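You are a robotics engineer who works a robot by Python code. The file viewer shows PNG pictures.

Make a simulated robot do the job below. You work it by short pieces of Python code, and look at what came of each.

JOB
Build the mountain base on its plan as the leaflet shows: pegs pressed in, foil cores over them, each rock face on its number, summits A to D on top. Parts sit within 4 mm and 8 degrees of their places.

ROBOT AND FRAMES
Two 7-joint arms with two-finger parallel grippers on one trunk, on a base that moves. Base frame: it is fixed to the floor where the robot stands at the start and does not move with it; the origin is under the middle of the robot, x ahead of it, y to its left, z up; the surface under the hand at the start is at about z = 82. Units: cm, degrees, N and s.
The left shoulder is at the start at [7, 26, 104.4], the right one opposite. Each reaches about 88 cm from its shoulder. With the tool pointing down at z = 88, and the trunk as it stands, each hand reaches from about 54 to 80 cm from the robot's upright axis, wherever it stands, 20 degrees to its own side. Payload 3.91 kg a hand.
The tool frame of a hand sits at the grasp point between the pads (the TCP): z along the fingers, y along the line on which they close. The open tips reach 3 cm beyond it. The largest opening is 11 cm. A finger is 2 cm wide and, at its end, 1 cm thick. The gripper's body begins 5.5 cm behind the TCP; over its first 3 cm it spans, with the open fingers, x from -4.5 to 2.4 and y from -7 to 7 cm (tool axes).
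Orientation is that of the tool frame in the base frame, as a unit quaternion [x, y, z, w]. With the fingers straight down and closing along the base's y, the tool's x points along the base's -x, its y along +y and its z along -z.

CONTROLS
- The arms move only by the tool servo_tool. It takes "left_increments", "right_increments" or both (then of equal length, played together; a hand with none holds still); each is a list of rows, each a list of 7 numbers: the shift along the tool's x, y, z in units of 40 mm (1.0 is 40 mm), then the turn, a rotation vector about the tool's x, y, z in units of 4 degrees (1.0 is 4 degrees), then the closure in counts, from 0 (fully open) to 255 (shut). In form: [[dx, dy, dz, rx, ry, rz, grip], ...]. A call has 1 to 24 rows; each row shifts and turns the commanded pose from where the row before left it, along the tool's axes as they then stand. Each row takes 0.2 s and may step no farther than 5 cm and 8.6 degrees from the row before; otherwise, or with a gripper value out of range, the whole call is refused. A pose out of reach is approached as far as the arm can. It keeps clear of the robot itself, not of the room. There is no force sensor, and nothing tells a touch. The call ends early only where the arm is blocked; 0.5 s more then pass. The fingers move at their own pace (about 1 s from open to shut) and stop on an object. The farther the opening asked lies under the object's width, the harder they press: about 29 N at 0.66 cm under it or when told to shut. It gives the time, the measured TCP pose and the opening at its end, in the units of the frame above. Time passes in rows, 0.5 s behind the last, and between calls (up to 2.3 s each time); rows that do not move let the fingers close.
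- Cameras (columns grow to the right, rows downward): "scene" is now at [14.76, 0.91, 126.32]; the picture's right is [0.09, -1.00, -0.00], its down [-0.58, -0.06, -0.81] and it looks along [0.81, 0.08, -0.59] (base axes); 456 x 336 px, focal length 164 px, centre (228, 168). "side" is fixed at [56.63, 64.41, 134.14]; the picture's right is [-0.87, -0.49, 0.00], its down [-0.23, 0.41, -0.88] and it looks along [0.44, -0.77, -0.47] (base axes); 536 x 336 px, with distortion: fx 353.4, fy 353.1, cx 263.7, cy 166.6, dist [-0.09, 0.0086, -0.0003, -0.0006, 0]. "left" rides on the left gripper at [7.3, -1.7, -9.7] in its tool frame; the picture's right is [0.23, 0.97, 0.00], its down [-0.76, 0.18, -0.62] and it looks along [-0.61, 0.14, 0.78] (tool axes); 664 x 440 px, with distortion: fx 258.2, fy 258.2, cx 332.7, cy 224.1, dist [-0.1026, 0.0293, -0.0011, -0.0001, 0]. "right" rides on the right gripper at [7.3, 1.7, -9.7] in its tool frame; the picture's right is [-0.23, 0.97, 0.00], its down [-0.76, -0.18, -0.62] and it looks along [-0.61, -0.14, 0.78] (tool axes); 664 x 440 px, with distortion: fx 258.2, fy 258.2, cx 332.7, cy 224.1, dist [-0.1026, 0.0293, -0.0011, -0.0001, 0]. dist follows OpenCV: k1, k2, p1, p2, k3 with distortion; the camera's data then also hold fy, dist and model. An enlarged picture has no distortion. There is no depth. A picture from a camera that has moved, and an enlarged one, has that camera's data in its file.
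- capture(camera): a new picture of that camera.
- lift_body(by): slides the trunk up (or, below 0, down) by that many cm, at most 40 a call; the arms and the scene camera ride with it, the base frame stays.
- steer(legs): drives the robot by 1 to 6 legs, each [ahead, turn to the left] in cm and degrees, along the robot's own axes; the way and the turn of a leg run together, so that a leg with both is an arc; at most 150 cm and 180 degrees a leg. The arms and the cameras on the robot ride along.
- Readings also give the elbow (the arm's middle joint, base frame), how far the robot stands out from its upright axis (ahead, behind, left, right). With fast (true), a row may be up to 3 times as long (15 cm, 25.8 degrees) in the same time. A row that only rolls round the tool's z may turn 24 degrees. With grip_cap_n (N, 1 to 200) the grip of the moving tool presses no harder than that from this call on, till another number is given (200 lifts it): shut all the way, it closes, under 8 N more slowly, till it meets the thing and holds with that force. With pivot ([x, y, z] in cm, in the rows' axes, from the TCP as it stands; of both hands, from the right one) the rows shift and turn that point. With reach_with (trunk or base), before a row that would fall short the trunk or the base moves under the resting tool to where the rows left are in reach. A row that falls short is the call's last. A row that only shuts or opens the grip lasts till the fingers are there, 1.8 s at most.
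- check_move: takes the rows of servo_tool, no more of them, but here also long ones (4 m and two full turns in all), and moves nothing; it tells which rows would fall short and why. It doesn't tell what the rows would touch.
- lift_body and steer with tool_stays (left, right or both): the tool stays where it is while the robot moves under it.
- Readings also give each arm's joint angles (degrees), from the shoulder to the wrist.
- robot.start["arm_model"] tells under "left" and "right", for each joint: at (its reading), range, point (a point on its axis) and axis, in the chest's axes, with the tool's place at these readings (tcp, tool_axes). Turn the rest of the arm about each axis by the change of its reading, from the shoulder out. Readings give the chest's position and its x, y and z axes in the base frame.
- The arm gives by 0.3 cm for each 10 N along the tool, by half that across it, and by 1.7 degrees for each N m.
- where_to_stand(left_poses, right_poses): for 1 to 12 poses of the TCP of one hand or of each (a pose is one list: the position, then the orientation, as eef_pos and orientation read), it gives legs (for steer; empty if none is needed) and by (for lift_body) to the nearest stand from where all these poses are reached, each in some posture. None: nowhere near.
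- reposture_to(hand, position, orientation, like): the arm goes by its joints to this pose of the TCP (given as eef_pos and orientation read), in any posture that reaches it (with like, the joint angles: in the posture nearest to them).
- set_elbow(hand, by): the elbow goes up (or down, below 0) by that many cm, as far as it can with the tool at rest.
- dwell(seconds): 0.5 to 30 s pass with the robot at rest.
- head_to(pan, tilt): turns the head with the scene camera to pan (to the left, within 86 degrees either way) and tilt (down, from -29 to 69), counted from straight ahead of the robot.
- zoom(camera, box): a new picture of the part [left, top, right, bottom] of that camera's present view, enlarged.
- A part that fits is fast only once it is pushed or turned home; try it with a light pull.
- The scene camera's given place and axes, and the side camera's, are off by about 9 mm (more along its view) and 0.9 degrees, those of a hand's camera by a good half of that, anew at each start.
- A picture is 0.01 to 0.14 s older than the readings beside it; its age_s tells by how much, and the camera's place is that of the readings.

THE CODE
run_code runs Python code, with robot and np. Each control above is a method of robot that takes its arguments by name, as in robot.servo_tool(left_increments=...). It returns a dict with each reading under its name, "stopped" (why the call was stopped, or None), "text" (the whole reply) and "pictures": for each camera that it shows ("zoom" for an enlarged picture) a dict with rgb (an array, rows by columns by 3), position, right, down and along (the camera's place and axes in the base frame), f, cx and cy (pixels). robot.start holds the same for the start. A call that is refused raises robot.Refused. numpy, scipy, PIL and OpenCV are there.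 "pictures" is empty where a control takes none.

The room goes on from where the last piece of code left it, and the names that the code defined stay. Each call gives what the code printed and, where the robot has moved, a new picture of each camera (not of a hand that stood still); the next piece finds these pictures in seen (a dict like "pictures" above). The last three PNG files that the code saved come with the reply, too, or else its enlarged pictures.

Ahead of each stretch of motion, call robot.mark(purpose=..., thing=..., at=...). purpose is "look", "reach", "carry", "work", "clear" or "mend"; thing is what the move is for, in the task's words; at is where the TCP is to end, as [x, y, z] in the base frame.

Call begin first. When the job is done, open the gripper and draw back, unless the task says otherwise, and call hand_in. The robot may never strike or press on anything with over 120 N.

Request:
begin()

```text
The code runs in /workdir/runs/start0.
t: 0.0
left_eef_pos: [54.56, 20.5, 104.07]
left_orientation: [0.0, 1.0, 0.0, 0.0]
left_gripper_width: 10.99
left_joint angles: [133.7, 18.4, -117.7, 84.7, -83.6, 41.8, 148.4]
left_elbow: [34.77, 35.21, 128.77]
right_eef_pos: [53.55, -33.64, 112.72]
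right_orientation: [-0.001, 1.0, -0.001, 0.002]
right_gripper_width: 11.0
right_joint angles: [148.6, 18.2, -146.7, 74.0, -83.6, 59.1, 120.0]
right_elbow: [28.31, -36.24, 133.96]
trunk travel left (down, up): [-55.4, 38.6]
robot x, y, heading: [-0.05, 0.29, -0.0]
stands out: [59.9, 28.4, 43.3, 44.2]
chest position: [0.12, 0.02, 104.47]
chest axes: [[1.0, 0.0, -0.0002], [0.0, 1.0, 0.0], [0.0002, 0.0, 1.0]]
head pan, tilt: [5.4, 36.0]
at 0 s; pictures: scene, right, left, side
```

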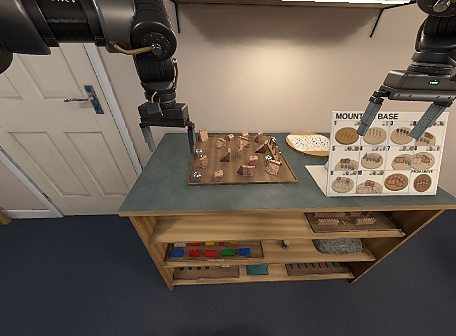

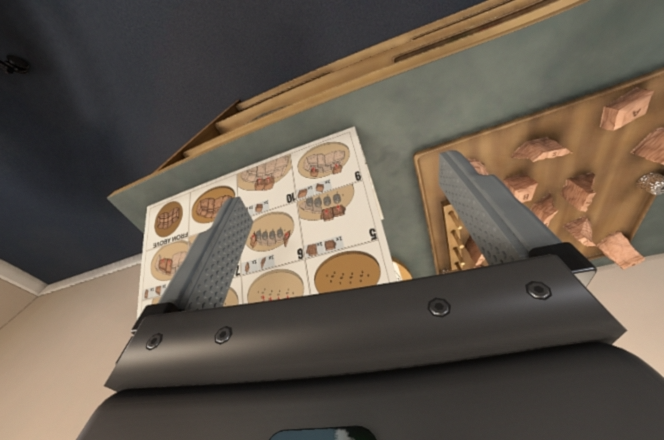

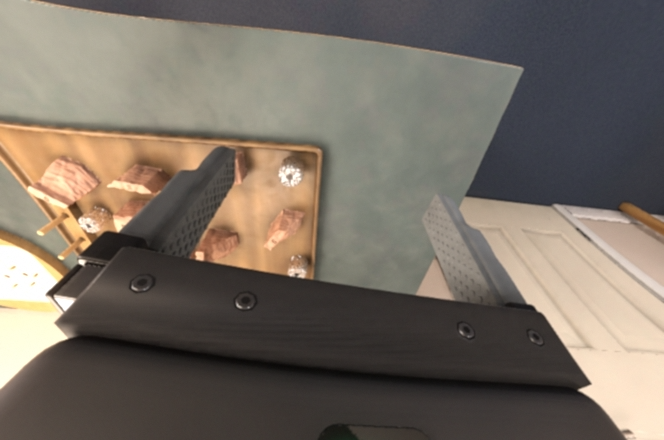

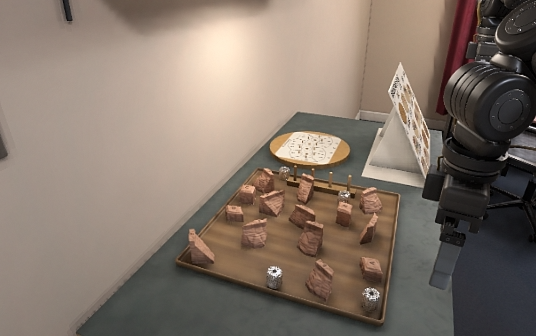

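```python
from PIL import Image
import cv2
def sv(p,name,scale=1):
    im=Image.fromarray(p['rgb'] if isinstance(p,dict) else p)
    if scale!=1: im=im.resize((int(im.width*scale),int(im.height*scale)),Image.LANCZOS)
    im.save(name)
r=robot.zoom(camera='scene',box=[320,105,456,205]); print(r['text']); z1=r['pictures']['zoom']; print(z1['rgb'].shape, {k:v for k,v in z1.items() if k!='rgb'})
r=robot.zoom(camera='side',box=[170,120,420,330]); 
r=robot.zoom(camera='scene',box=[180,110,340,200]); 
print(robot.start.keys()); print(robot.start['arm_model'])
```

```text
3.35 times; it has an f, cx and cy of its own
(336, 456, 3) {'position': array([ 14.76,   0.91, 126.32]), 'right': array([ 9.390e-02, -9.956e-01, -1.000e-04]), 'down': array([-0.585 , -0.0551, -0.8092]), 'along': array([ 0.8056,  0.076 , -0.5876]), 'f': 551.4, 'cx': -308.5, 'cy': 211.6, 'age_s': 0.044}
dict_keys(['stopped', 'text', 't', 'left_eef_pos', 'left_orientation', 'left_gripper_width', 'left_joint angles', 'left_elbow', 'right_eef_pos', 'right_orientation', 'right_gripper_width', 'right_joint angles', 'right_elbow', 'trunk travel left (down, up)', 'robot x, y, heading', 'stands out', 'chest position', 'chest axes', 'head pan, tilt', 'pictures', 'arm_model'])
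{'left': {'at': [133.65, 18.37, -117.69, 84.75, -83.65, 41.77, 148.42], 'range': [[-66.0, 170.0], [-23.0, 147.0], [-147.0, 147.0], [2.0, 144.0], [-84.0, 84.0], [-115.0, 115.0], [-172.0, 172.0]], 'point': [[6.98, 18.78, 0.01], [6.98, 26.02, 0.01], [14.77, 29.6, 7.45], [34.58, 35.34, 24.36], [50.09, 17.8, 24.5], [54.48, 20.51, 18.71], [54.48, 20.51, 13.21]], 'axis': [[0.0, -1.0, 0.0], [-0.6904, 0.0, 0.7234], [-0.6865, -0.3152, -0.6552], [0.5054, 0.4409, -0.7417], [-0.6358, -0.3909, -0.6656], [-0.5239, 0.8518, 0.0002], [0.0007, 0.0002, 1.0]], 'slides': [False, False, False, False, False, False, False], 'tcp': [54.47, 20.5, -0.29], 'tool_axes': [[-1.0, -0.0003, 0.0007], [-0.0003, 1.0, -0.0002], [-0.0007, -0.0002, -1.0]]}, 'right': {'at': [148.61, 18.24, -146.68, 73.98, -83.65, 59.12, 120.03], 'range': [[-66.0, 170.0], [-23.0, 147.0], [-147.0, 147.0], [2.0, 144.0], [-84.0, 84.0], [-115.0, 115.0], [-172.0, 172.0]], 'point': [[6.98, -18.78, 0.01], [6.98, -26.01, 0.01], [12.59, -29.57, 9.21], [28.18, -36.24, 29.8], [50.05, -27.99, 31.23], [53.39, -33.74, 27.26], [53.41, -33.74, 21.76]], 'axis': [[0.0, -1.0, 0.0], [0.8538, 0.0, -0.5206], [0.4945, -0.313, 0.8109], [-0.3328, 0.7936, 0.5093], [0.2537, -0.4448, 0.8589], [0.8658, 0.5003, 0.0034], [0.0035, 0.0006, -1.0]], 'slides': [False, False, False, False, False, False, False], 'tcp': [53.46, -33.73, 8.26], 'tool_axes': [[-1.0, 0.0002, -0.0035], [0.0002, 1.0, 0.0006], [0.0035, 0.0006, -1.0]]}}
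at 0 s; pictures: 002_zoom.png, 003_zoom.png, 004_zoom.png
```

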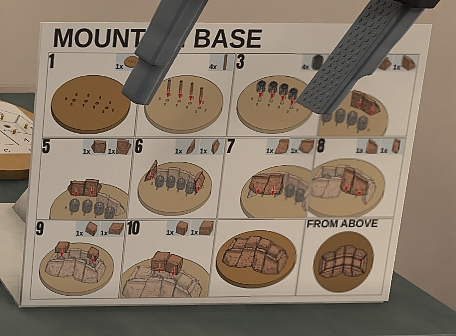

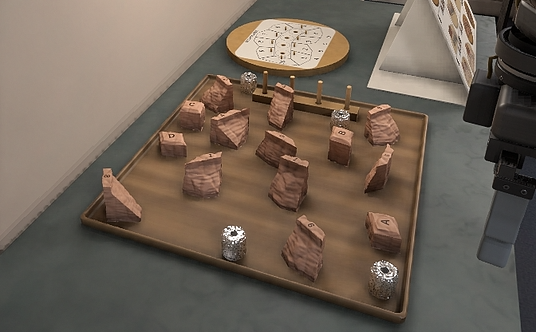

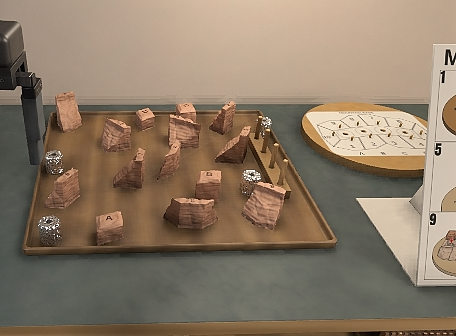

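```python
def mosaic(cam,box,s=6):
    W,H={'scene':(456,336),'side':(536,336),'left':(664,440),'right':(664,440)}[cam]
    tw,th=W/s,H/s
    l,t,rr,b=box
    nx=int(np.ceil((rr-l)/tw)); ny=int(np.ceil((b-t)/th))
    rows=[]
    for j in range(ny):
        row=[]
        for i in range(nx):
            z=robot.zoom(camera=cam,box=[l+i*tw,t+j*th,l+(i+1)*tw,t+(j+1)*th])['pictures']['zoom']
            row.append(z['rgb']); 
            if i==0 and j==0: z0=z
        rows.append(np.hstack(row))
    out=dict(z0); out['rgb']=np.vstack(rows)
    return out
m=mosaic('scene',[304,100,456,212]); sv(m,'leaf.png',1.5); print({k:v for k,v in m.items() if k!='rgb'},m['rgb'].shape)
m2=mosaic('side',[262,122,351,178]); sv(m2,'plan.png',2)
m3=mosaic('side',[170,160,430,328]); sv(m3,'tray.png',1)
```

```text
{'position': array([ 14.76,   0.91, 126.32]), 'right': array([ 9.390e-02, -9.956e-01, -1.000e-04]), 'down': array([-0.585 , -0.0551, -0.8092]), 'along': array([ 0.8056,  0.076 , -0.5876]), 'f': 986.7, 'cx': -456.0, 'cy': 408.0, 'age_s': 0.044} (672, 912, 3)
at 0 s; pictures: leaf.png, plan.png, tray.png
```

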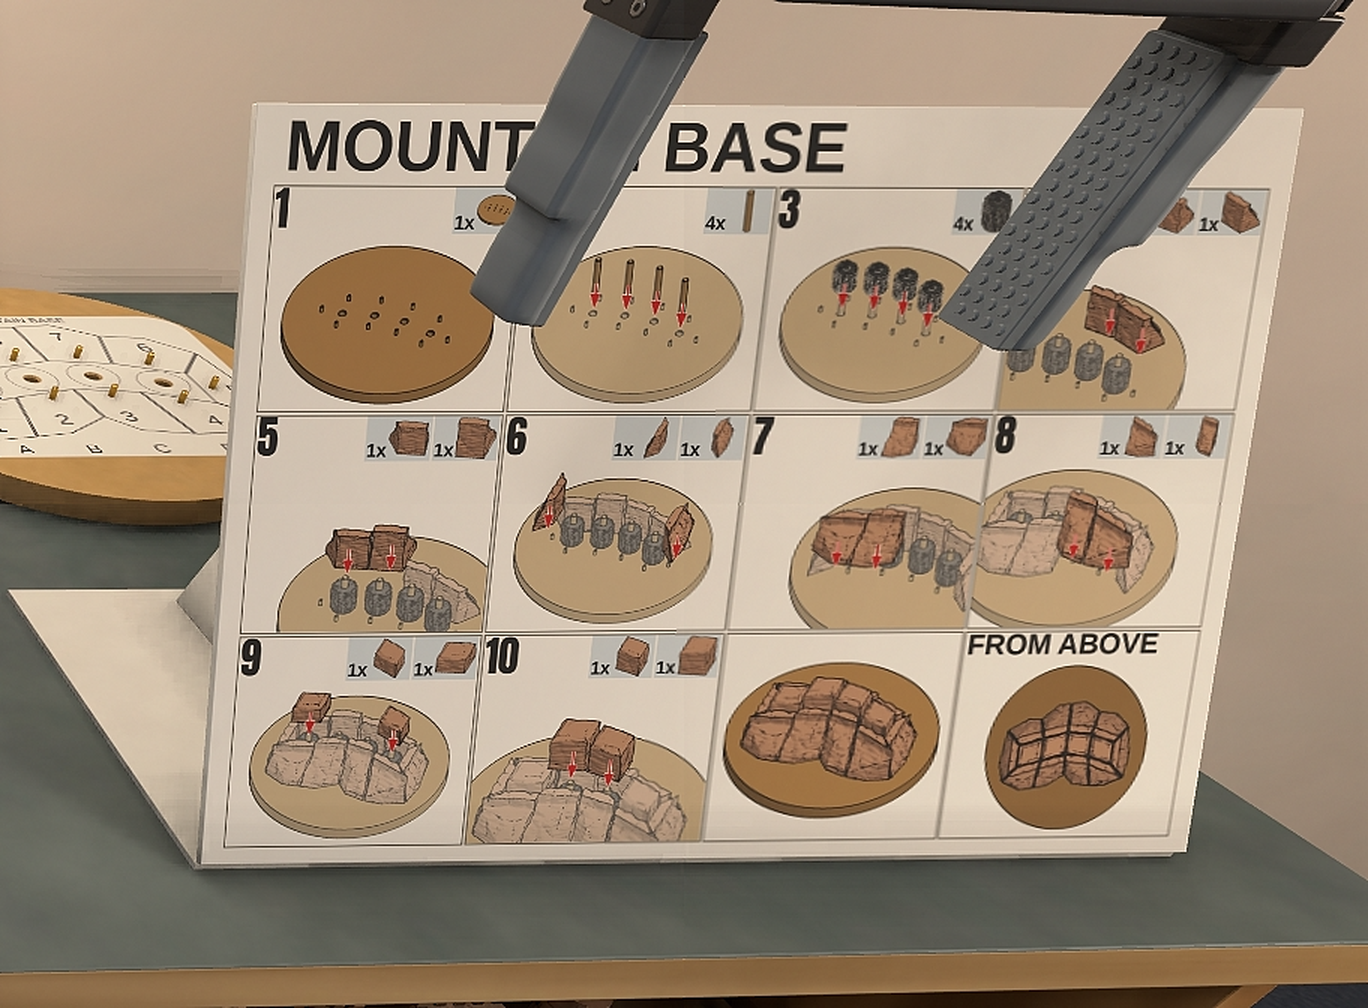

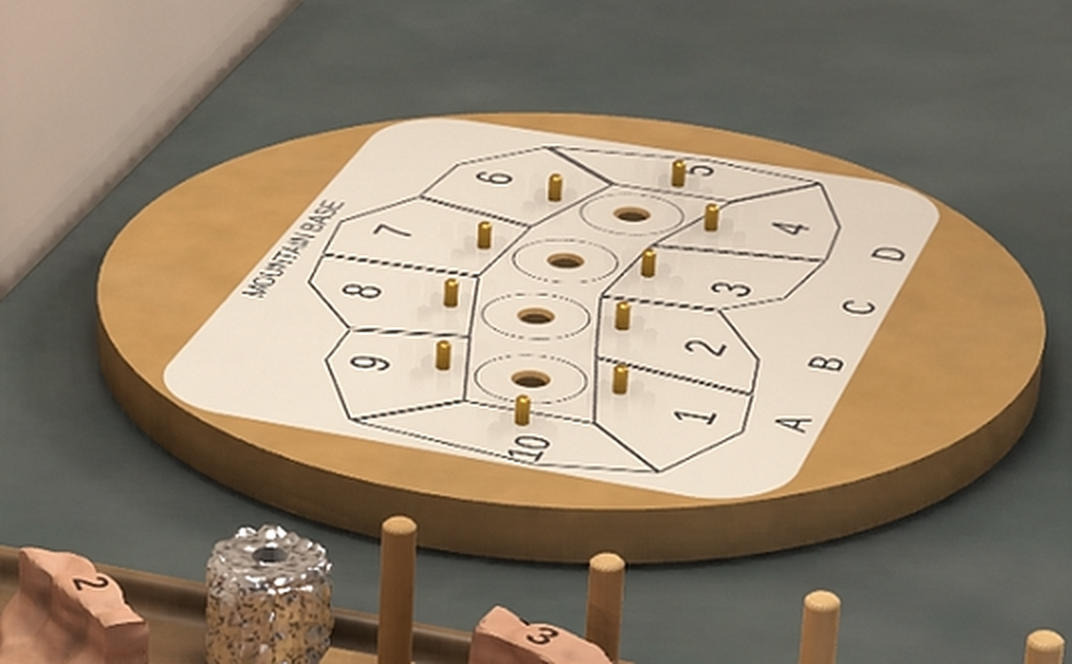

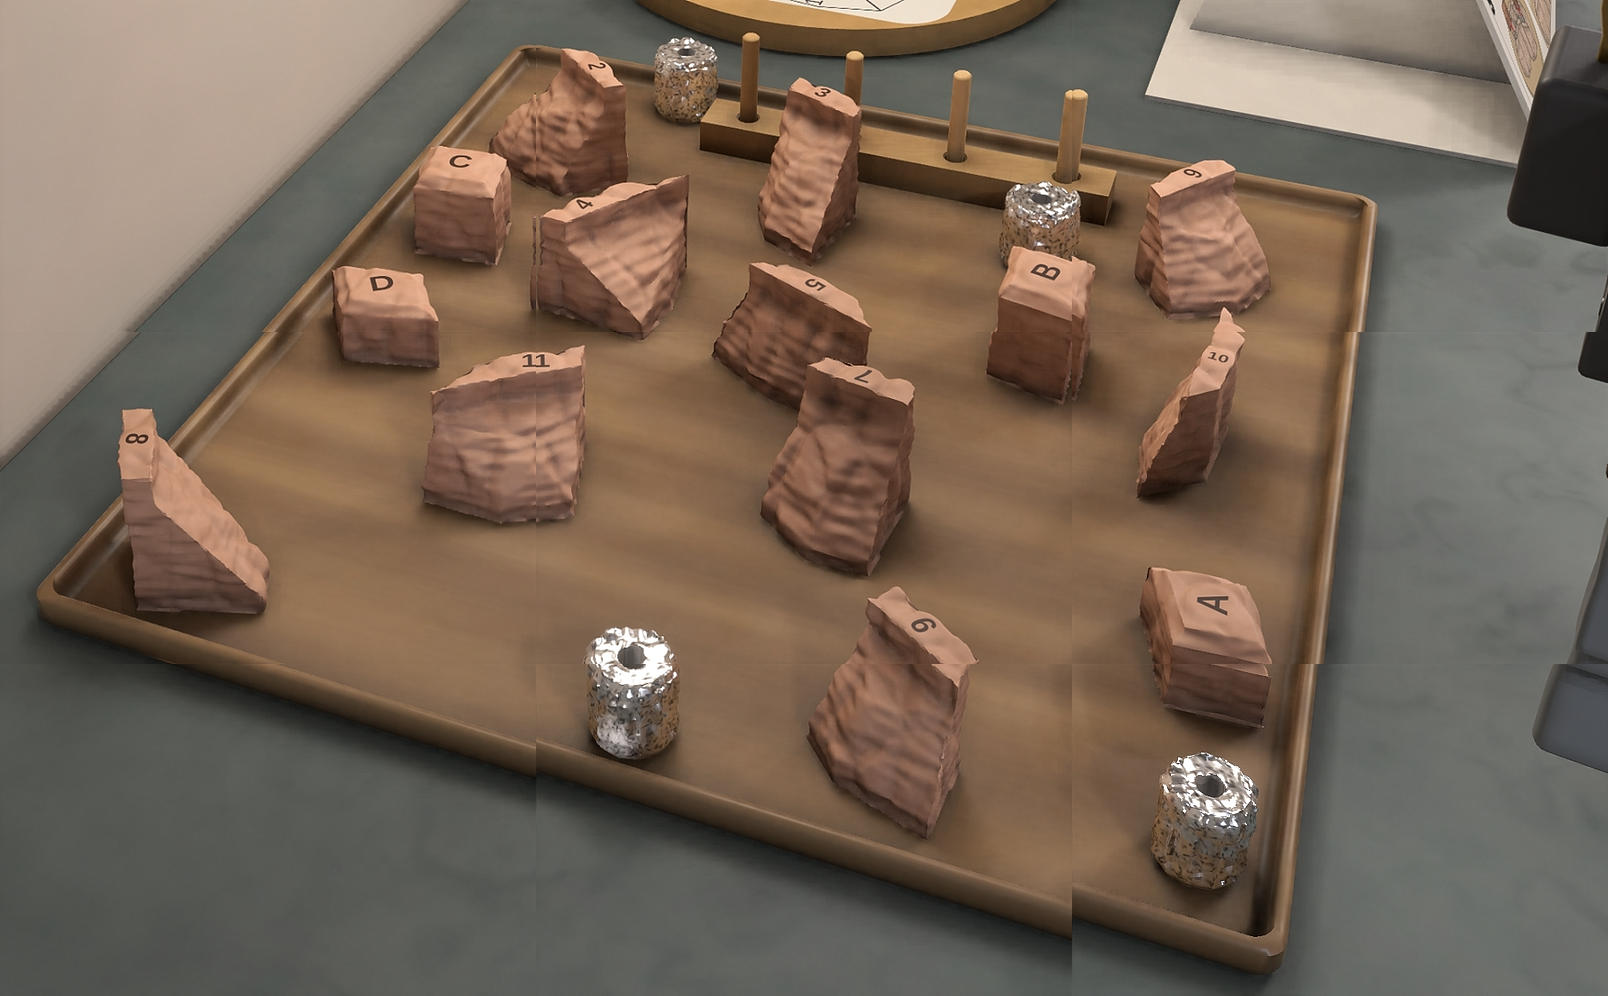

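```python
import time, pickle, os
from scipy.spatial.transform import Rotation as Rot
SZ={'scene':(456,336),'side':(536,336),'left':(664,440),'right':(664,440)}
def mosaic(cam,box,s=6,ov=0.82):
    W,H=SZ[cam]
    tw,th=W/s,H/s
    l,t,rr,b=box
    def grid(a,bb,w,M):
        if bb-a<=w: return [min(max((a+bb-w)/2,0),M-w)]
        n=int(np.ceil((bb-a-w)/(w*ov)))+1
        return [min(max(x,0),M-w) for x in np.linspace(a,bb-w,n)]
    tiles=[]
    for y in grid(t,b,th,H):
        for x in grid(l,rr,tw,W):
            tiles.append(robot.zoom(camera=cam,box=[x,y,x+tw,y+th])['pictures']['zoom'])
    return tiles
t=mosaic('side',[170,120,430,330])
for z in t: print(z['rgb'].shape,z['f'],z['cx'],z['cy'],z['along'],z['position'])
print(robot.start['pictures']['side'].keys())
for c in ['side','left','right']:
    print({k:v for k,v in robot.start['pictures'][c].items() if k!='rgb'})
```

```text
(332, 536, 3) 2078.5 558.3 276.1 [ 0.4369 -0.7669 -0.4701] [ 56.63  64.41 134.14]
(332, 536, 3) 2085.1 221.4 276.0 [ 0.4369 -0.7669 -0.4701] [ 56.63  64.41 134.14]
(332, 536, 3) 2068.7 -114.8 275.9 [ 0.4369 -0.7669 -0.4701] [ 56.63  64.41 134.14]
(332, 536, 3) 2041.7 -447.0 275.7 [ 0.4369 -0.7669 -0.4701] [ 56.63  64.41 134.14]
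(332, 536, 3) 2078.5 558.3 47.6 [ 0.4369 -0.7669 -0.4701] [ 56.63  64.41 134.14]
(332, 536, 3) 2085.1 221.4 47.8 [ 0.4369 -0.7669 -0.4701] [ 56.63  64.41 134.14]
(332, 536, 3) 2068.7 -114.8 47.9 [ 0.4369 -0.7669 -0.4701] [ 56.63  64.41 134.14]
(332, 536, 3) 2039.7 -446.6 48.0 [ 0.4369 -0.7669 -0.4701] [ 56.63  64.41 134.14]
(332, 536, 3) 2055.8 556.2 -177.4 [ 0.4369 -0.7669 -0.4701] [ 56.63  64.41 134.14]
(332, 536, 3) 2068.7 221.2 -178.5 [ 0.4369 -0.7669 -0.4701] [ 56.63  64.41 134.14]
(332, 536, 3) 2046.2 -111.9 -176.6 [ 0.4369 -0.7669 -0.4701] [ 56.63  64.41 134.14]
(332, 536, 3) 2011.8 -439.1 -174.1 [ 0.4369 -0.7669 -0.4701] [ 56.63  64.41 134.14]
(332, 536, 3) 2018.0 552.6 -395.0 [ 0.4369 -0.7669 -0.4701] [ 56.63  64.41 134.14]
(332, 536, 3) 2039.8 221.6 -399.8 [ 0.4369 -0.7669 -0.4701] [ 56.63  64.41 134.14]
(332, 536, 3) 2005.6 -106.7 -393.1 [ 0.4369 -0.7669 -0.4701] [ 56.63  64.41 134.14]
(332, 536, 3) 1960.8 -424.7 -385.8 [ 0.4369 -0.7669 -0.4701] [ 56.63  64.41 134.14]
(332, 536, 3) 1969.6 548.3 -604.6 [ 0.4369 -0.7669 -0.4701] [ 56.63  64.41 134.14]
(332, 536, 3) 1993.5 222.1 -612.0 [ 0.4369 -0.7669 -0.4701] [ 56.63  64.41 134.14]
(332, 536, 3) 1952.1 -99.6 -599.2 [ 0.4369 -0.7669 -0.4701] [ 56.63  64.41 134.14]
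(332, 536, 3) 1898.6 -408.2 -585.2 [ 0.4369 -0.7669 -0.4701] [ 56.63  64.41 134.14]
dict_keys(['position', 'right', 'down', 'along', 'f', 'cx', 'cy', 'fy', 'dist', 'model', 'age_s', 'rgb'])
{'position': array([ 56.63,  64.41, 134.14]), 'right': array([-0.8689, -0.495 ,  0.    ]), 'down': array([-0.2327,  0.4084, -0.8826]), 'along': array([ 0.4369, -0.7669, -0.4701]), 'f': 353.4, 'cx': 263.7, 'cy': 166.6, 'fy': 353.1, 'dist': array([-0.09  ,  0.0086, -0.0003, -0.0006,  0.    ]), 'model': 'radial', 'age_s': 0.038}
{'position': array([ 47.12,  18.81, 113.81]), 'right': array([-0.2275,  0.9738,  0.0011]), 'down': array([0.762 , 0.1773, 0.6228]), 'along': array([ 0.6062,  0.1425, -0.7824]), 'f': 258.2, 'cx': 332.7, 'cy': 224.1, 'fy': 258.2, 'dist': array([-1.026e-01,  2.930e-02, -1.100e-03, -1.000e-04,  0.000e+00]), 'model': 'radial', 'age_s': 0.056}
{'position': array([ 46.33, -31.96, 122.38]), 'right': array([ 2.283e-01,  9.736e-01, -1.000e-04]), 'down': array([ 0.7608, -0.1784,  0.624 ]), 'along': array([ 0.6076, -0.1425, -0.7814]), 'f': 258.2, 'cx': 332.7, 'cy': 224.1, 'fy': 258.2, 'dist': array([-1.026e-01,  2.930e-02, -1.100e-03, -1.000e-04,  0.000e+00]), 'model': 'radial', 'age_s': 0.038}
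at 0 s; pictures: 036_zoom.png, 037_zoom.png, 038_zoom.png
```

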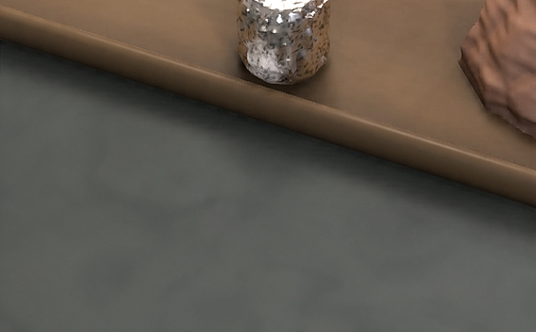

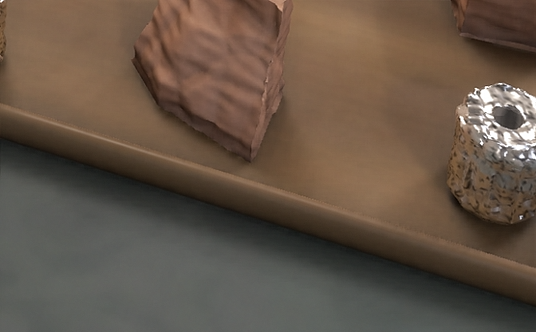

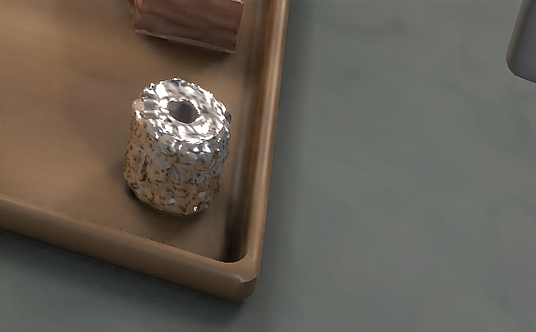

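```python
lib = r'''
import numpy as np, cv2, pickle, os, time
from PIL import Image, ImageDraw
from scipy.spatial.transform import Rotation as Rot
from scipy.optimize import least_squares
np.set_printoptions(precision=3,suppress=True,linewidth=160)
SZ={'scene':(456,336),'side':(536,336),'left':(664,440),'right':(664,440)}
def sv(p,name,scale=1):
    im=Image.fromarray(np.ascontiguousarray(p['rgb'] if isinstance(p,dict) else p))
    if scale!=1: im=im.resize((int(im.width*scale),int(im.height*scale)),Image.LANCZOS)
    im.save(name)
def shot(cam,box=None,s=6,ov=0.8):
    W,H=SZ[cam]
    if box is None: box=[0,0,W,H]
    tw,th=W/s,H/s
    l,t,rr,b=box
    l=max(l,0);t=max(t,0);rr=min(rr,W);b=min(b,H)
    def grid(a,bb,w,M):
        if bb-a<=w: return [min(max((a+bb-w)/2,0),M-w)]
        n=int(np.ceil((bb-a-w)/(w*ov)))+1
        return [min(max(x,0),M-w) for x in np.linspace(a,bb-w,n)]
    tiles=[]
    for y in grid(t,b,th,H):
        for x in grid(l,rr,tw,W):
            tiles.append(robot.zoom(camera=cam,box=[float(x),float(y),float(min(x+tw,W)),float(min(y+th,H))])['pictures']['zoom'])
    F=max(z['f'] for z in tiles)
    ex=[]
    for z in tiles:
        h,w=z['rgb'].shape[:2]; k=F/z['f']
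        ex.append([-z['cx']*k,-z['cy']*k,(w-1-z['cx'])*k,(h-1-z['cy'])*k])
    ex=np.array(ex); x0,y0=np.floor(ex[:,:2].min(0)); x1,y1=np.ceil(ex[:,2:].max(0))
    WW,HH=int(x1-x0+1),int(y1-y0+1)
    acc=np.zeros((HH,WW,3),np.float32); wt=np.zeros((HH,WW),np.float32)
    for z,e in zip(tiles,ex):
        h,w=z['rgb'].shape[:2]; k=F/z['f']
        a0,b0=int(np.floor(e[0]-x0)),int(np.floor(e[1]-y0)); a1,b1=int(np.ceil(e[2]-x0))+1,int(np.ceil(e[3]-y0))+1
        M=np.array([[k,0,-z['cx']*k-x0-a0],[0,k,-z['cy']*k-y0-b0]])
        wx=np.minimum(np.arange(w),np.arange(w)[::-1]).astype(np.float32); wy=np.minimum(np.arange(h),np.arange(h)[::-1]).astype(np.float32)
        ww=np.minimum(np.minimum(wx[None],wy[:,None]),30)**2+1e-3
        im=cv2.warpAffine(z['rgb'].astype(np.float32),M,(a1-a0,b1-b0),flags=cv2.INTER_CUBIC,borderMode=cv2.BORDER_REPLICATE)
        wv=cv2.warpAffine(ww,M,(a1-a0,b1-b0),flags=cv2.INTER_LINEAR)
        acc[b0:b1,a0:a1]+=im*wv[...,None]; wt[b0:b1,a0:a1]+=wv
    rgb=np.clip(acc/np.maximum(wt,1e-6)[...,None],0,255).astype(np.uint8)
    z=tiles[0]
    out=dict(cam=cam,rgb=rgb,f=F,cx=-x0,cy=-y0,position=np.array(z['position']),right=np.array(z['right']),down=np.array(z['down']),along=np.array(z['along']))
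    return out
def Rc(p):
    M=np.array([p['right'],p['down'],p['along']]).T
    U,S,Vt=np.linalg.svd(M); return U@Vt
def proj(p,X):
    X=np.atleast_2d(np.array(X,float)); c=(X-p['position'])@Rc(p)
    return np.stack([p['cx']+p['f']*c[:,0]/c[:,2],p['cy']+p['f']*c[:,1]/c[:,2]],1)
def ray(p,uv):
    uv=np.atleast_2d(np.array(uv,float))
    d=np.stack([(uv[:,0]-p['cx'])/p['f'],(uv[:,1]-p['cy'])/p['f'],np.ones(len(uv))],1)@Rc(p).T
    return d/np.linalg.norm(d,axis=1,keepdims=True)
def onz(p,uv,z):
    d=ray(p,uv); t=(z-p['position'][2])/d[:,2]
    return p['position']+d*t[:,None]
def tri(obs):
    A=np.zeros((3,3));b=np.zeros(3)
    for p,uv in obs:
        d=ray(p,uv)[0]; M=np.eye(3)-np.outer(d,d); A+=M; b+=M@p['position']
    X=np.linalg.solve(A,b)
    e=[np.linalg.norm(np.cross(ray(p,uv)[0],X-p['position'])) for p,uv in obs]
    return X,np.array(e)
def crop(p,box,scale=1,step=50,pts=None,polys=None,gain=1.0):
    rgb=p['rgb'] if isinstance(p,dict) else p
    l,t,r,b=[int(v) for v in box]
    im=Image.fromarray(np.clip(rgb.astype(np.float32)*gain,0,255).astype(np.uint8) if gain!=1 else rgb).crop((l,t,r,b))
    im=im.resize((int((r-l)*scale),int((b-t)*scale)),Image.LANCZOS)
    d=ImageDraw.Draw(im)
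    T=lambda u,v:((u+.5-l)*scale-.5,(v+.5-t)*scale-.5)
    if step:
        for x in range((l//step+1)*step,r,step):
            X=T(x,0)[0]; d.line([X,0,X,8],fill=(255,255,0)); d.text((X+2,8),str(x),fill=(255,255,0))
        for y in range((t//step+1)*step,b,step):
            Y=T(0,y)[1]; d.line([0,Y,8,Y],fill=(255,255,0)); d.text((10,Y-5),str(y),fill=(255,255,0))
    if pts is not None:
        for i,q in (pts.items() if isinstance(pts,dict) else enumerate(pts)):
            X,Y=T(*q); d.line([X-5,Y,X-2,Y],fill=(0,255,0)); d.line([X+2,Y,X+5,Y],fill=(0,255,0)); d.line([X,Y-5,X,Y-2],fill=(0,255,0)); d.line([X,Y+2,X,Y+5],fill=(0,255,0))
            if isinstance(pts,dict): d.text((X+5,Y+3),str(i),fill=(0,255,255))
    if polys is not None:
        cols=[(0,255,0),(0,255,255),(255,0,255),(255,255,0),(60,120,255),(255,60,60)]
        for i,pl in enumerate(polys):
            c=cols[i%6]
            if isinstance(pl,tuple): pl,c=pl
            d.line([T(*q) for q in pl],fill=c)
    return np.array(im)
def ortho(p,z,xr,yr,res=40):
    # picture seen from above: up = +x, right = -y
    xs=xr[1]-np.arange(int((xr[1]-xr[0])*res))/res; ys=yr[1]-np.arange(int((yr[1]-yr[0])*res))/res
    X,Y=np.meshgrid(xs,ys,indexing='ij')
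    uv=proj(p,np.stack([X.ravel(),Y.ravel(),np.full(X.size,z)],1)).reshape(X.shape+(2,)).astype(np.float32)
    return cv2.remap(p['rgb'],uv[...,0],uv[...,1],cv2.INTER_CUBIC)
'''
open('lib.py','w').write(lib); exec(lib)
t0=time.time()
S={}
S['side0']=shot('side',[160,55,460,336]); print(time.time()-t0)
S['scene0']=shot('scene',[110,95,456,225])
S['left0']=shot('left',[0,0,560,320])
S['right0']=shot('right',[100,0,664,320]); print(time.time()-t0)
for k in S: print(k,S[k]['rgb'].shape,S[k]['f'])
sv(S['scene0'],'a.png',0.8); sv(S['left0'],'b.png',0.4); sv(S['right0'],'c.png',0.4)
```

```text
11.403092622756958
78.48887372016907
side0 (1745, 1881, 3) 2088.4
scene0 (780, 2076, 3) 986.7
left0 (2092, 3653, 3) 1530.9
right0 (2092, 3677, 3) 1530.3
at 0 s; pictures: a.png, b.png, c.png
```

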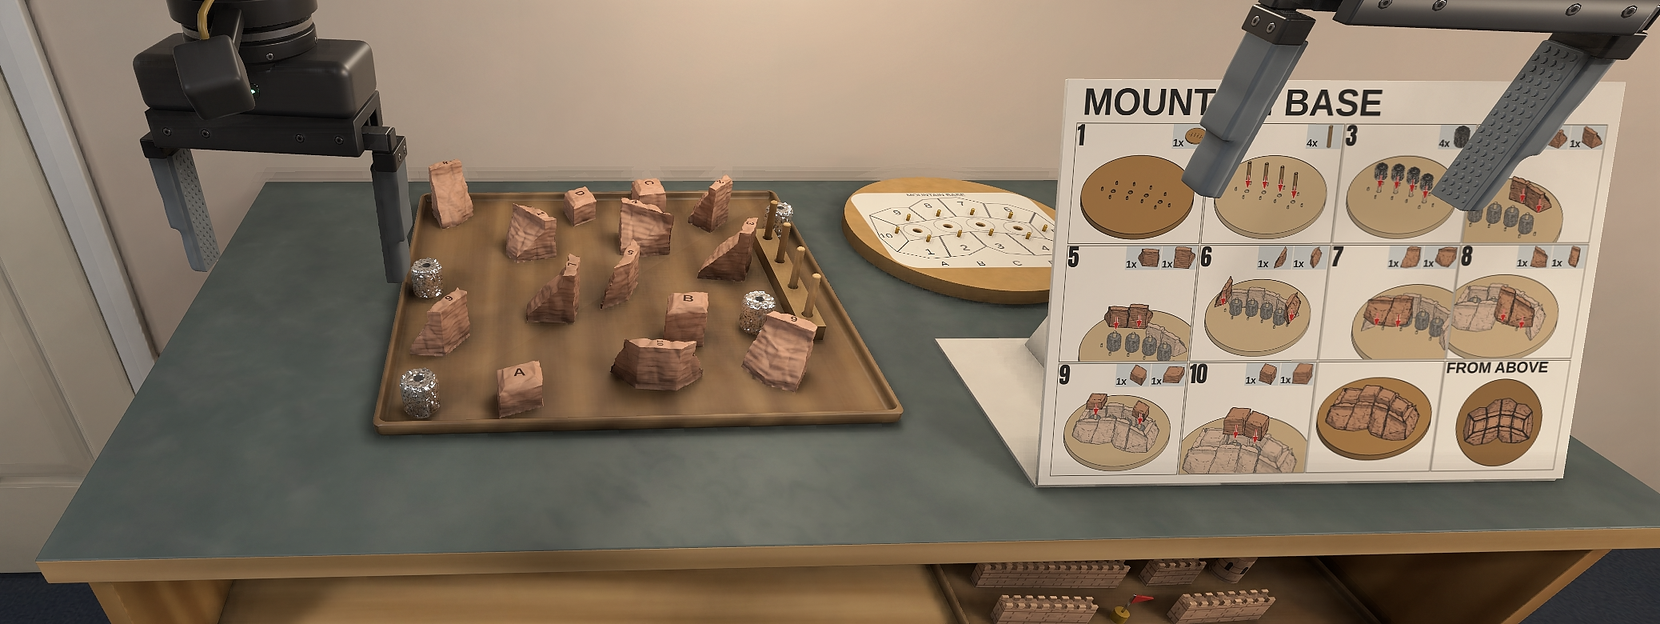

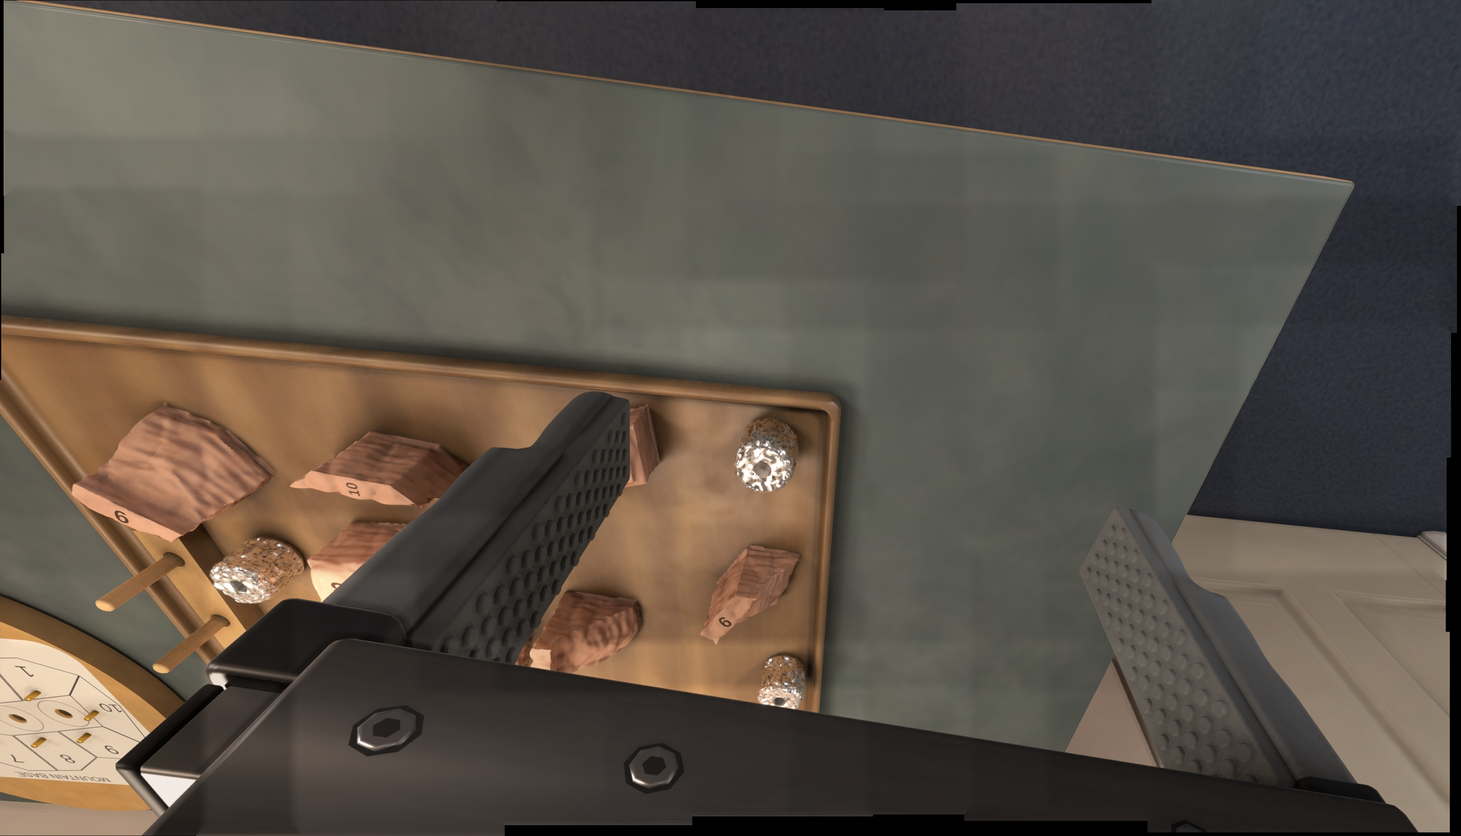

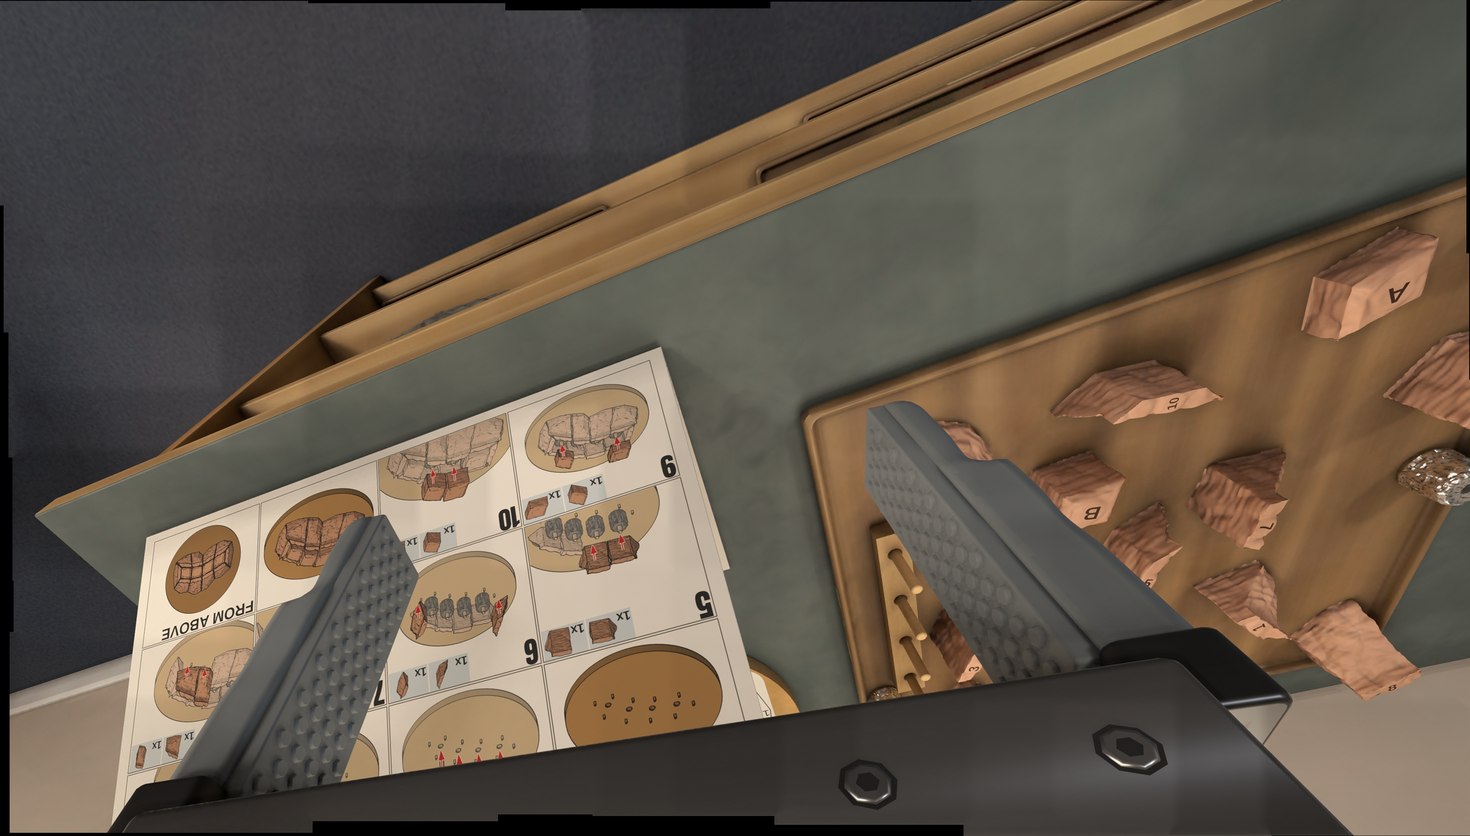

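```python
pickle.dump(S,open('S.pkl','wb'))
sv(crop(S['side0'],[0,0,1881,1745],0.85,100),'a.png')
sv(crop(S['scene0'],[440,180,1360,560],1.8,50),'b.png')
sv(crop(S['scene0'],[1300,140,2040,620],2.2,50),'c.png')
```

```text
at 0 s; pictures: a.png, b.png, c.png
```

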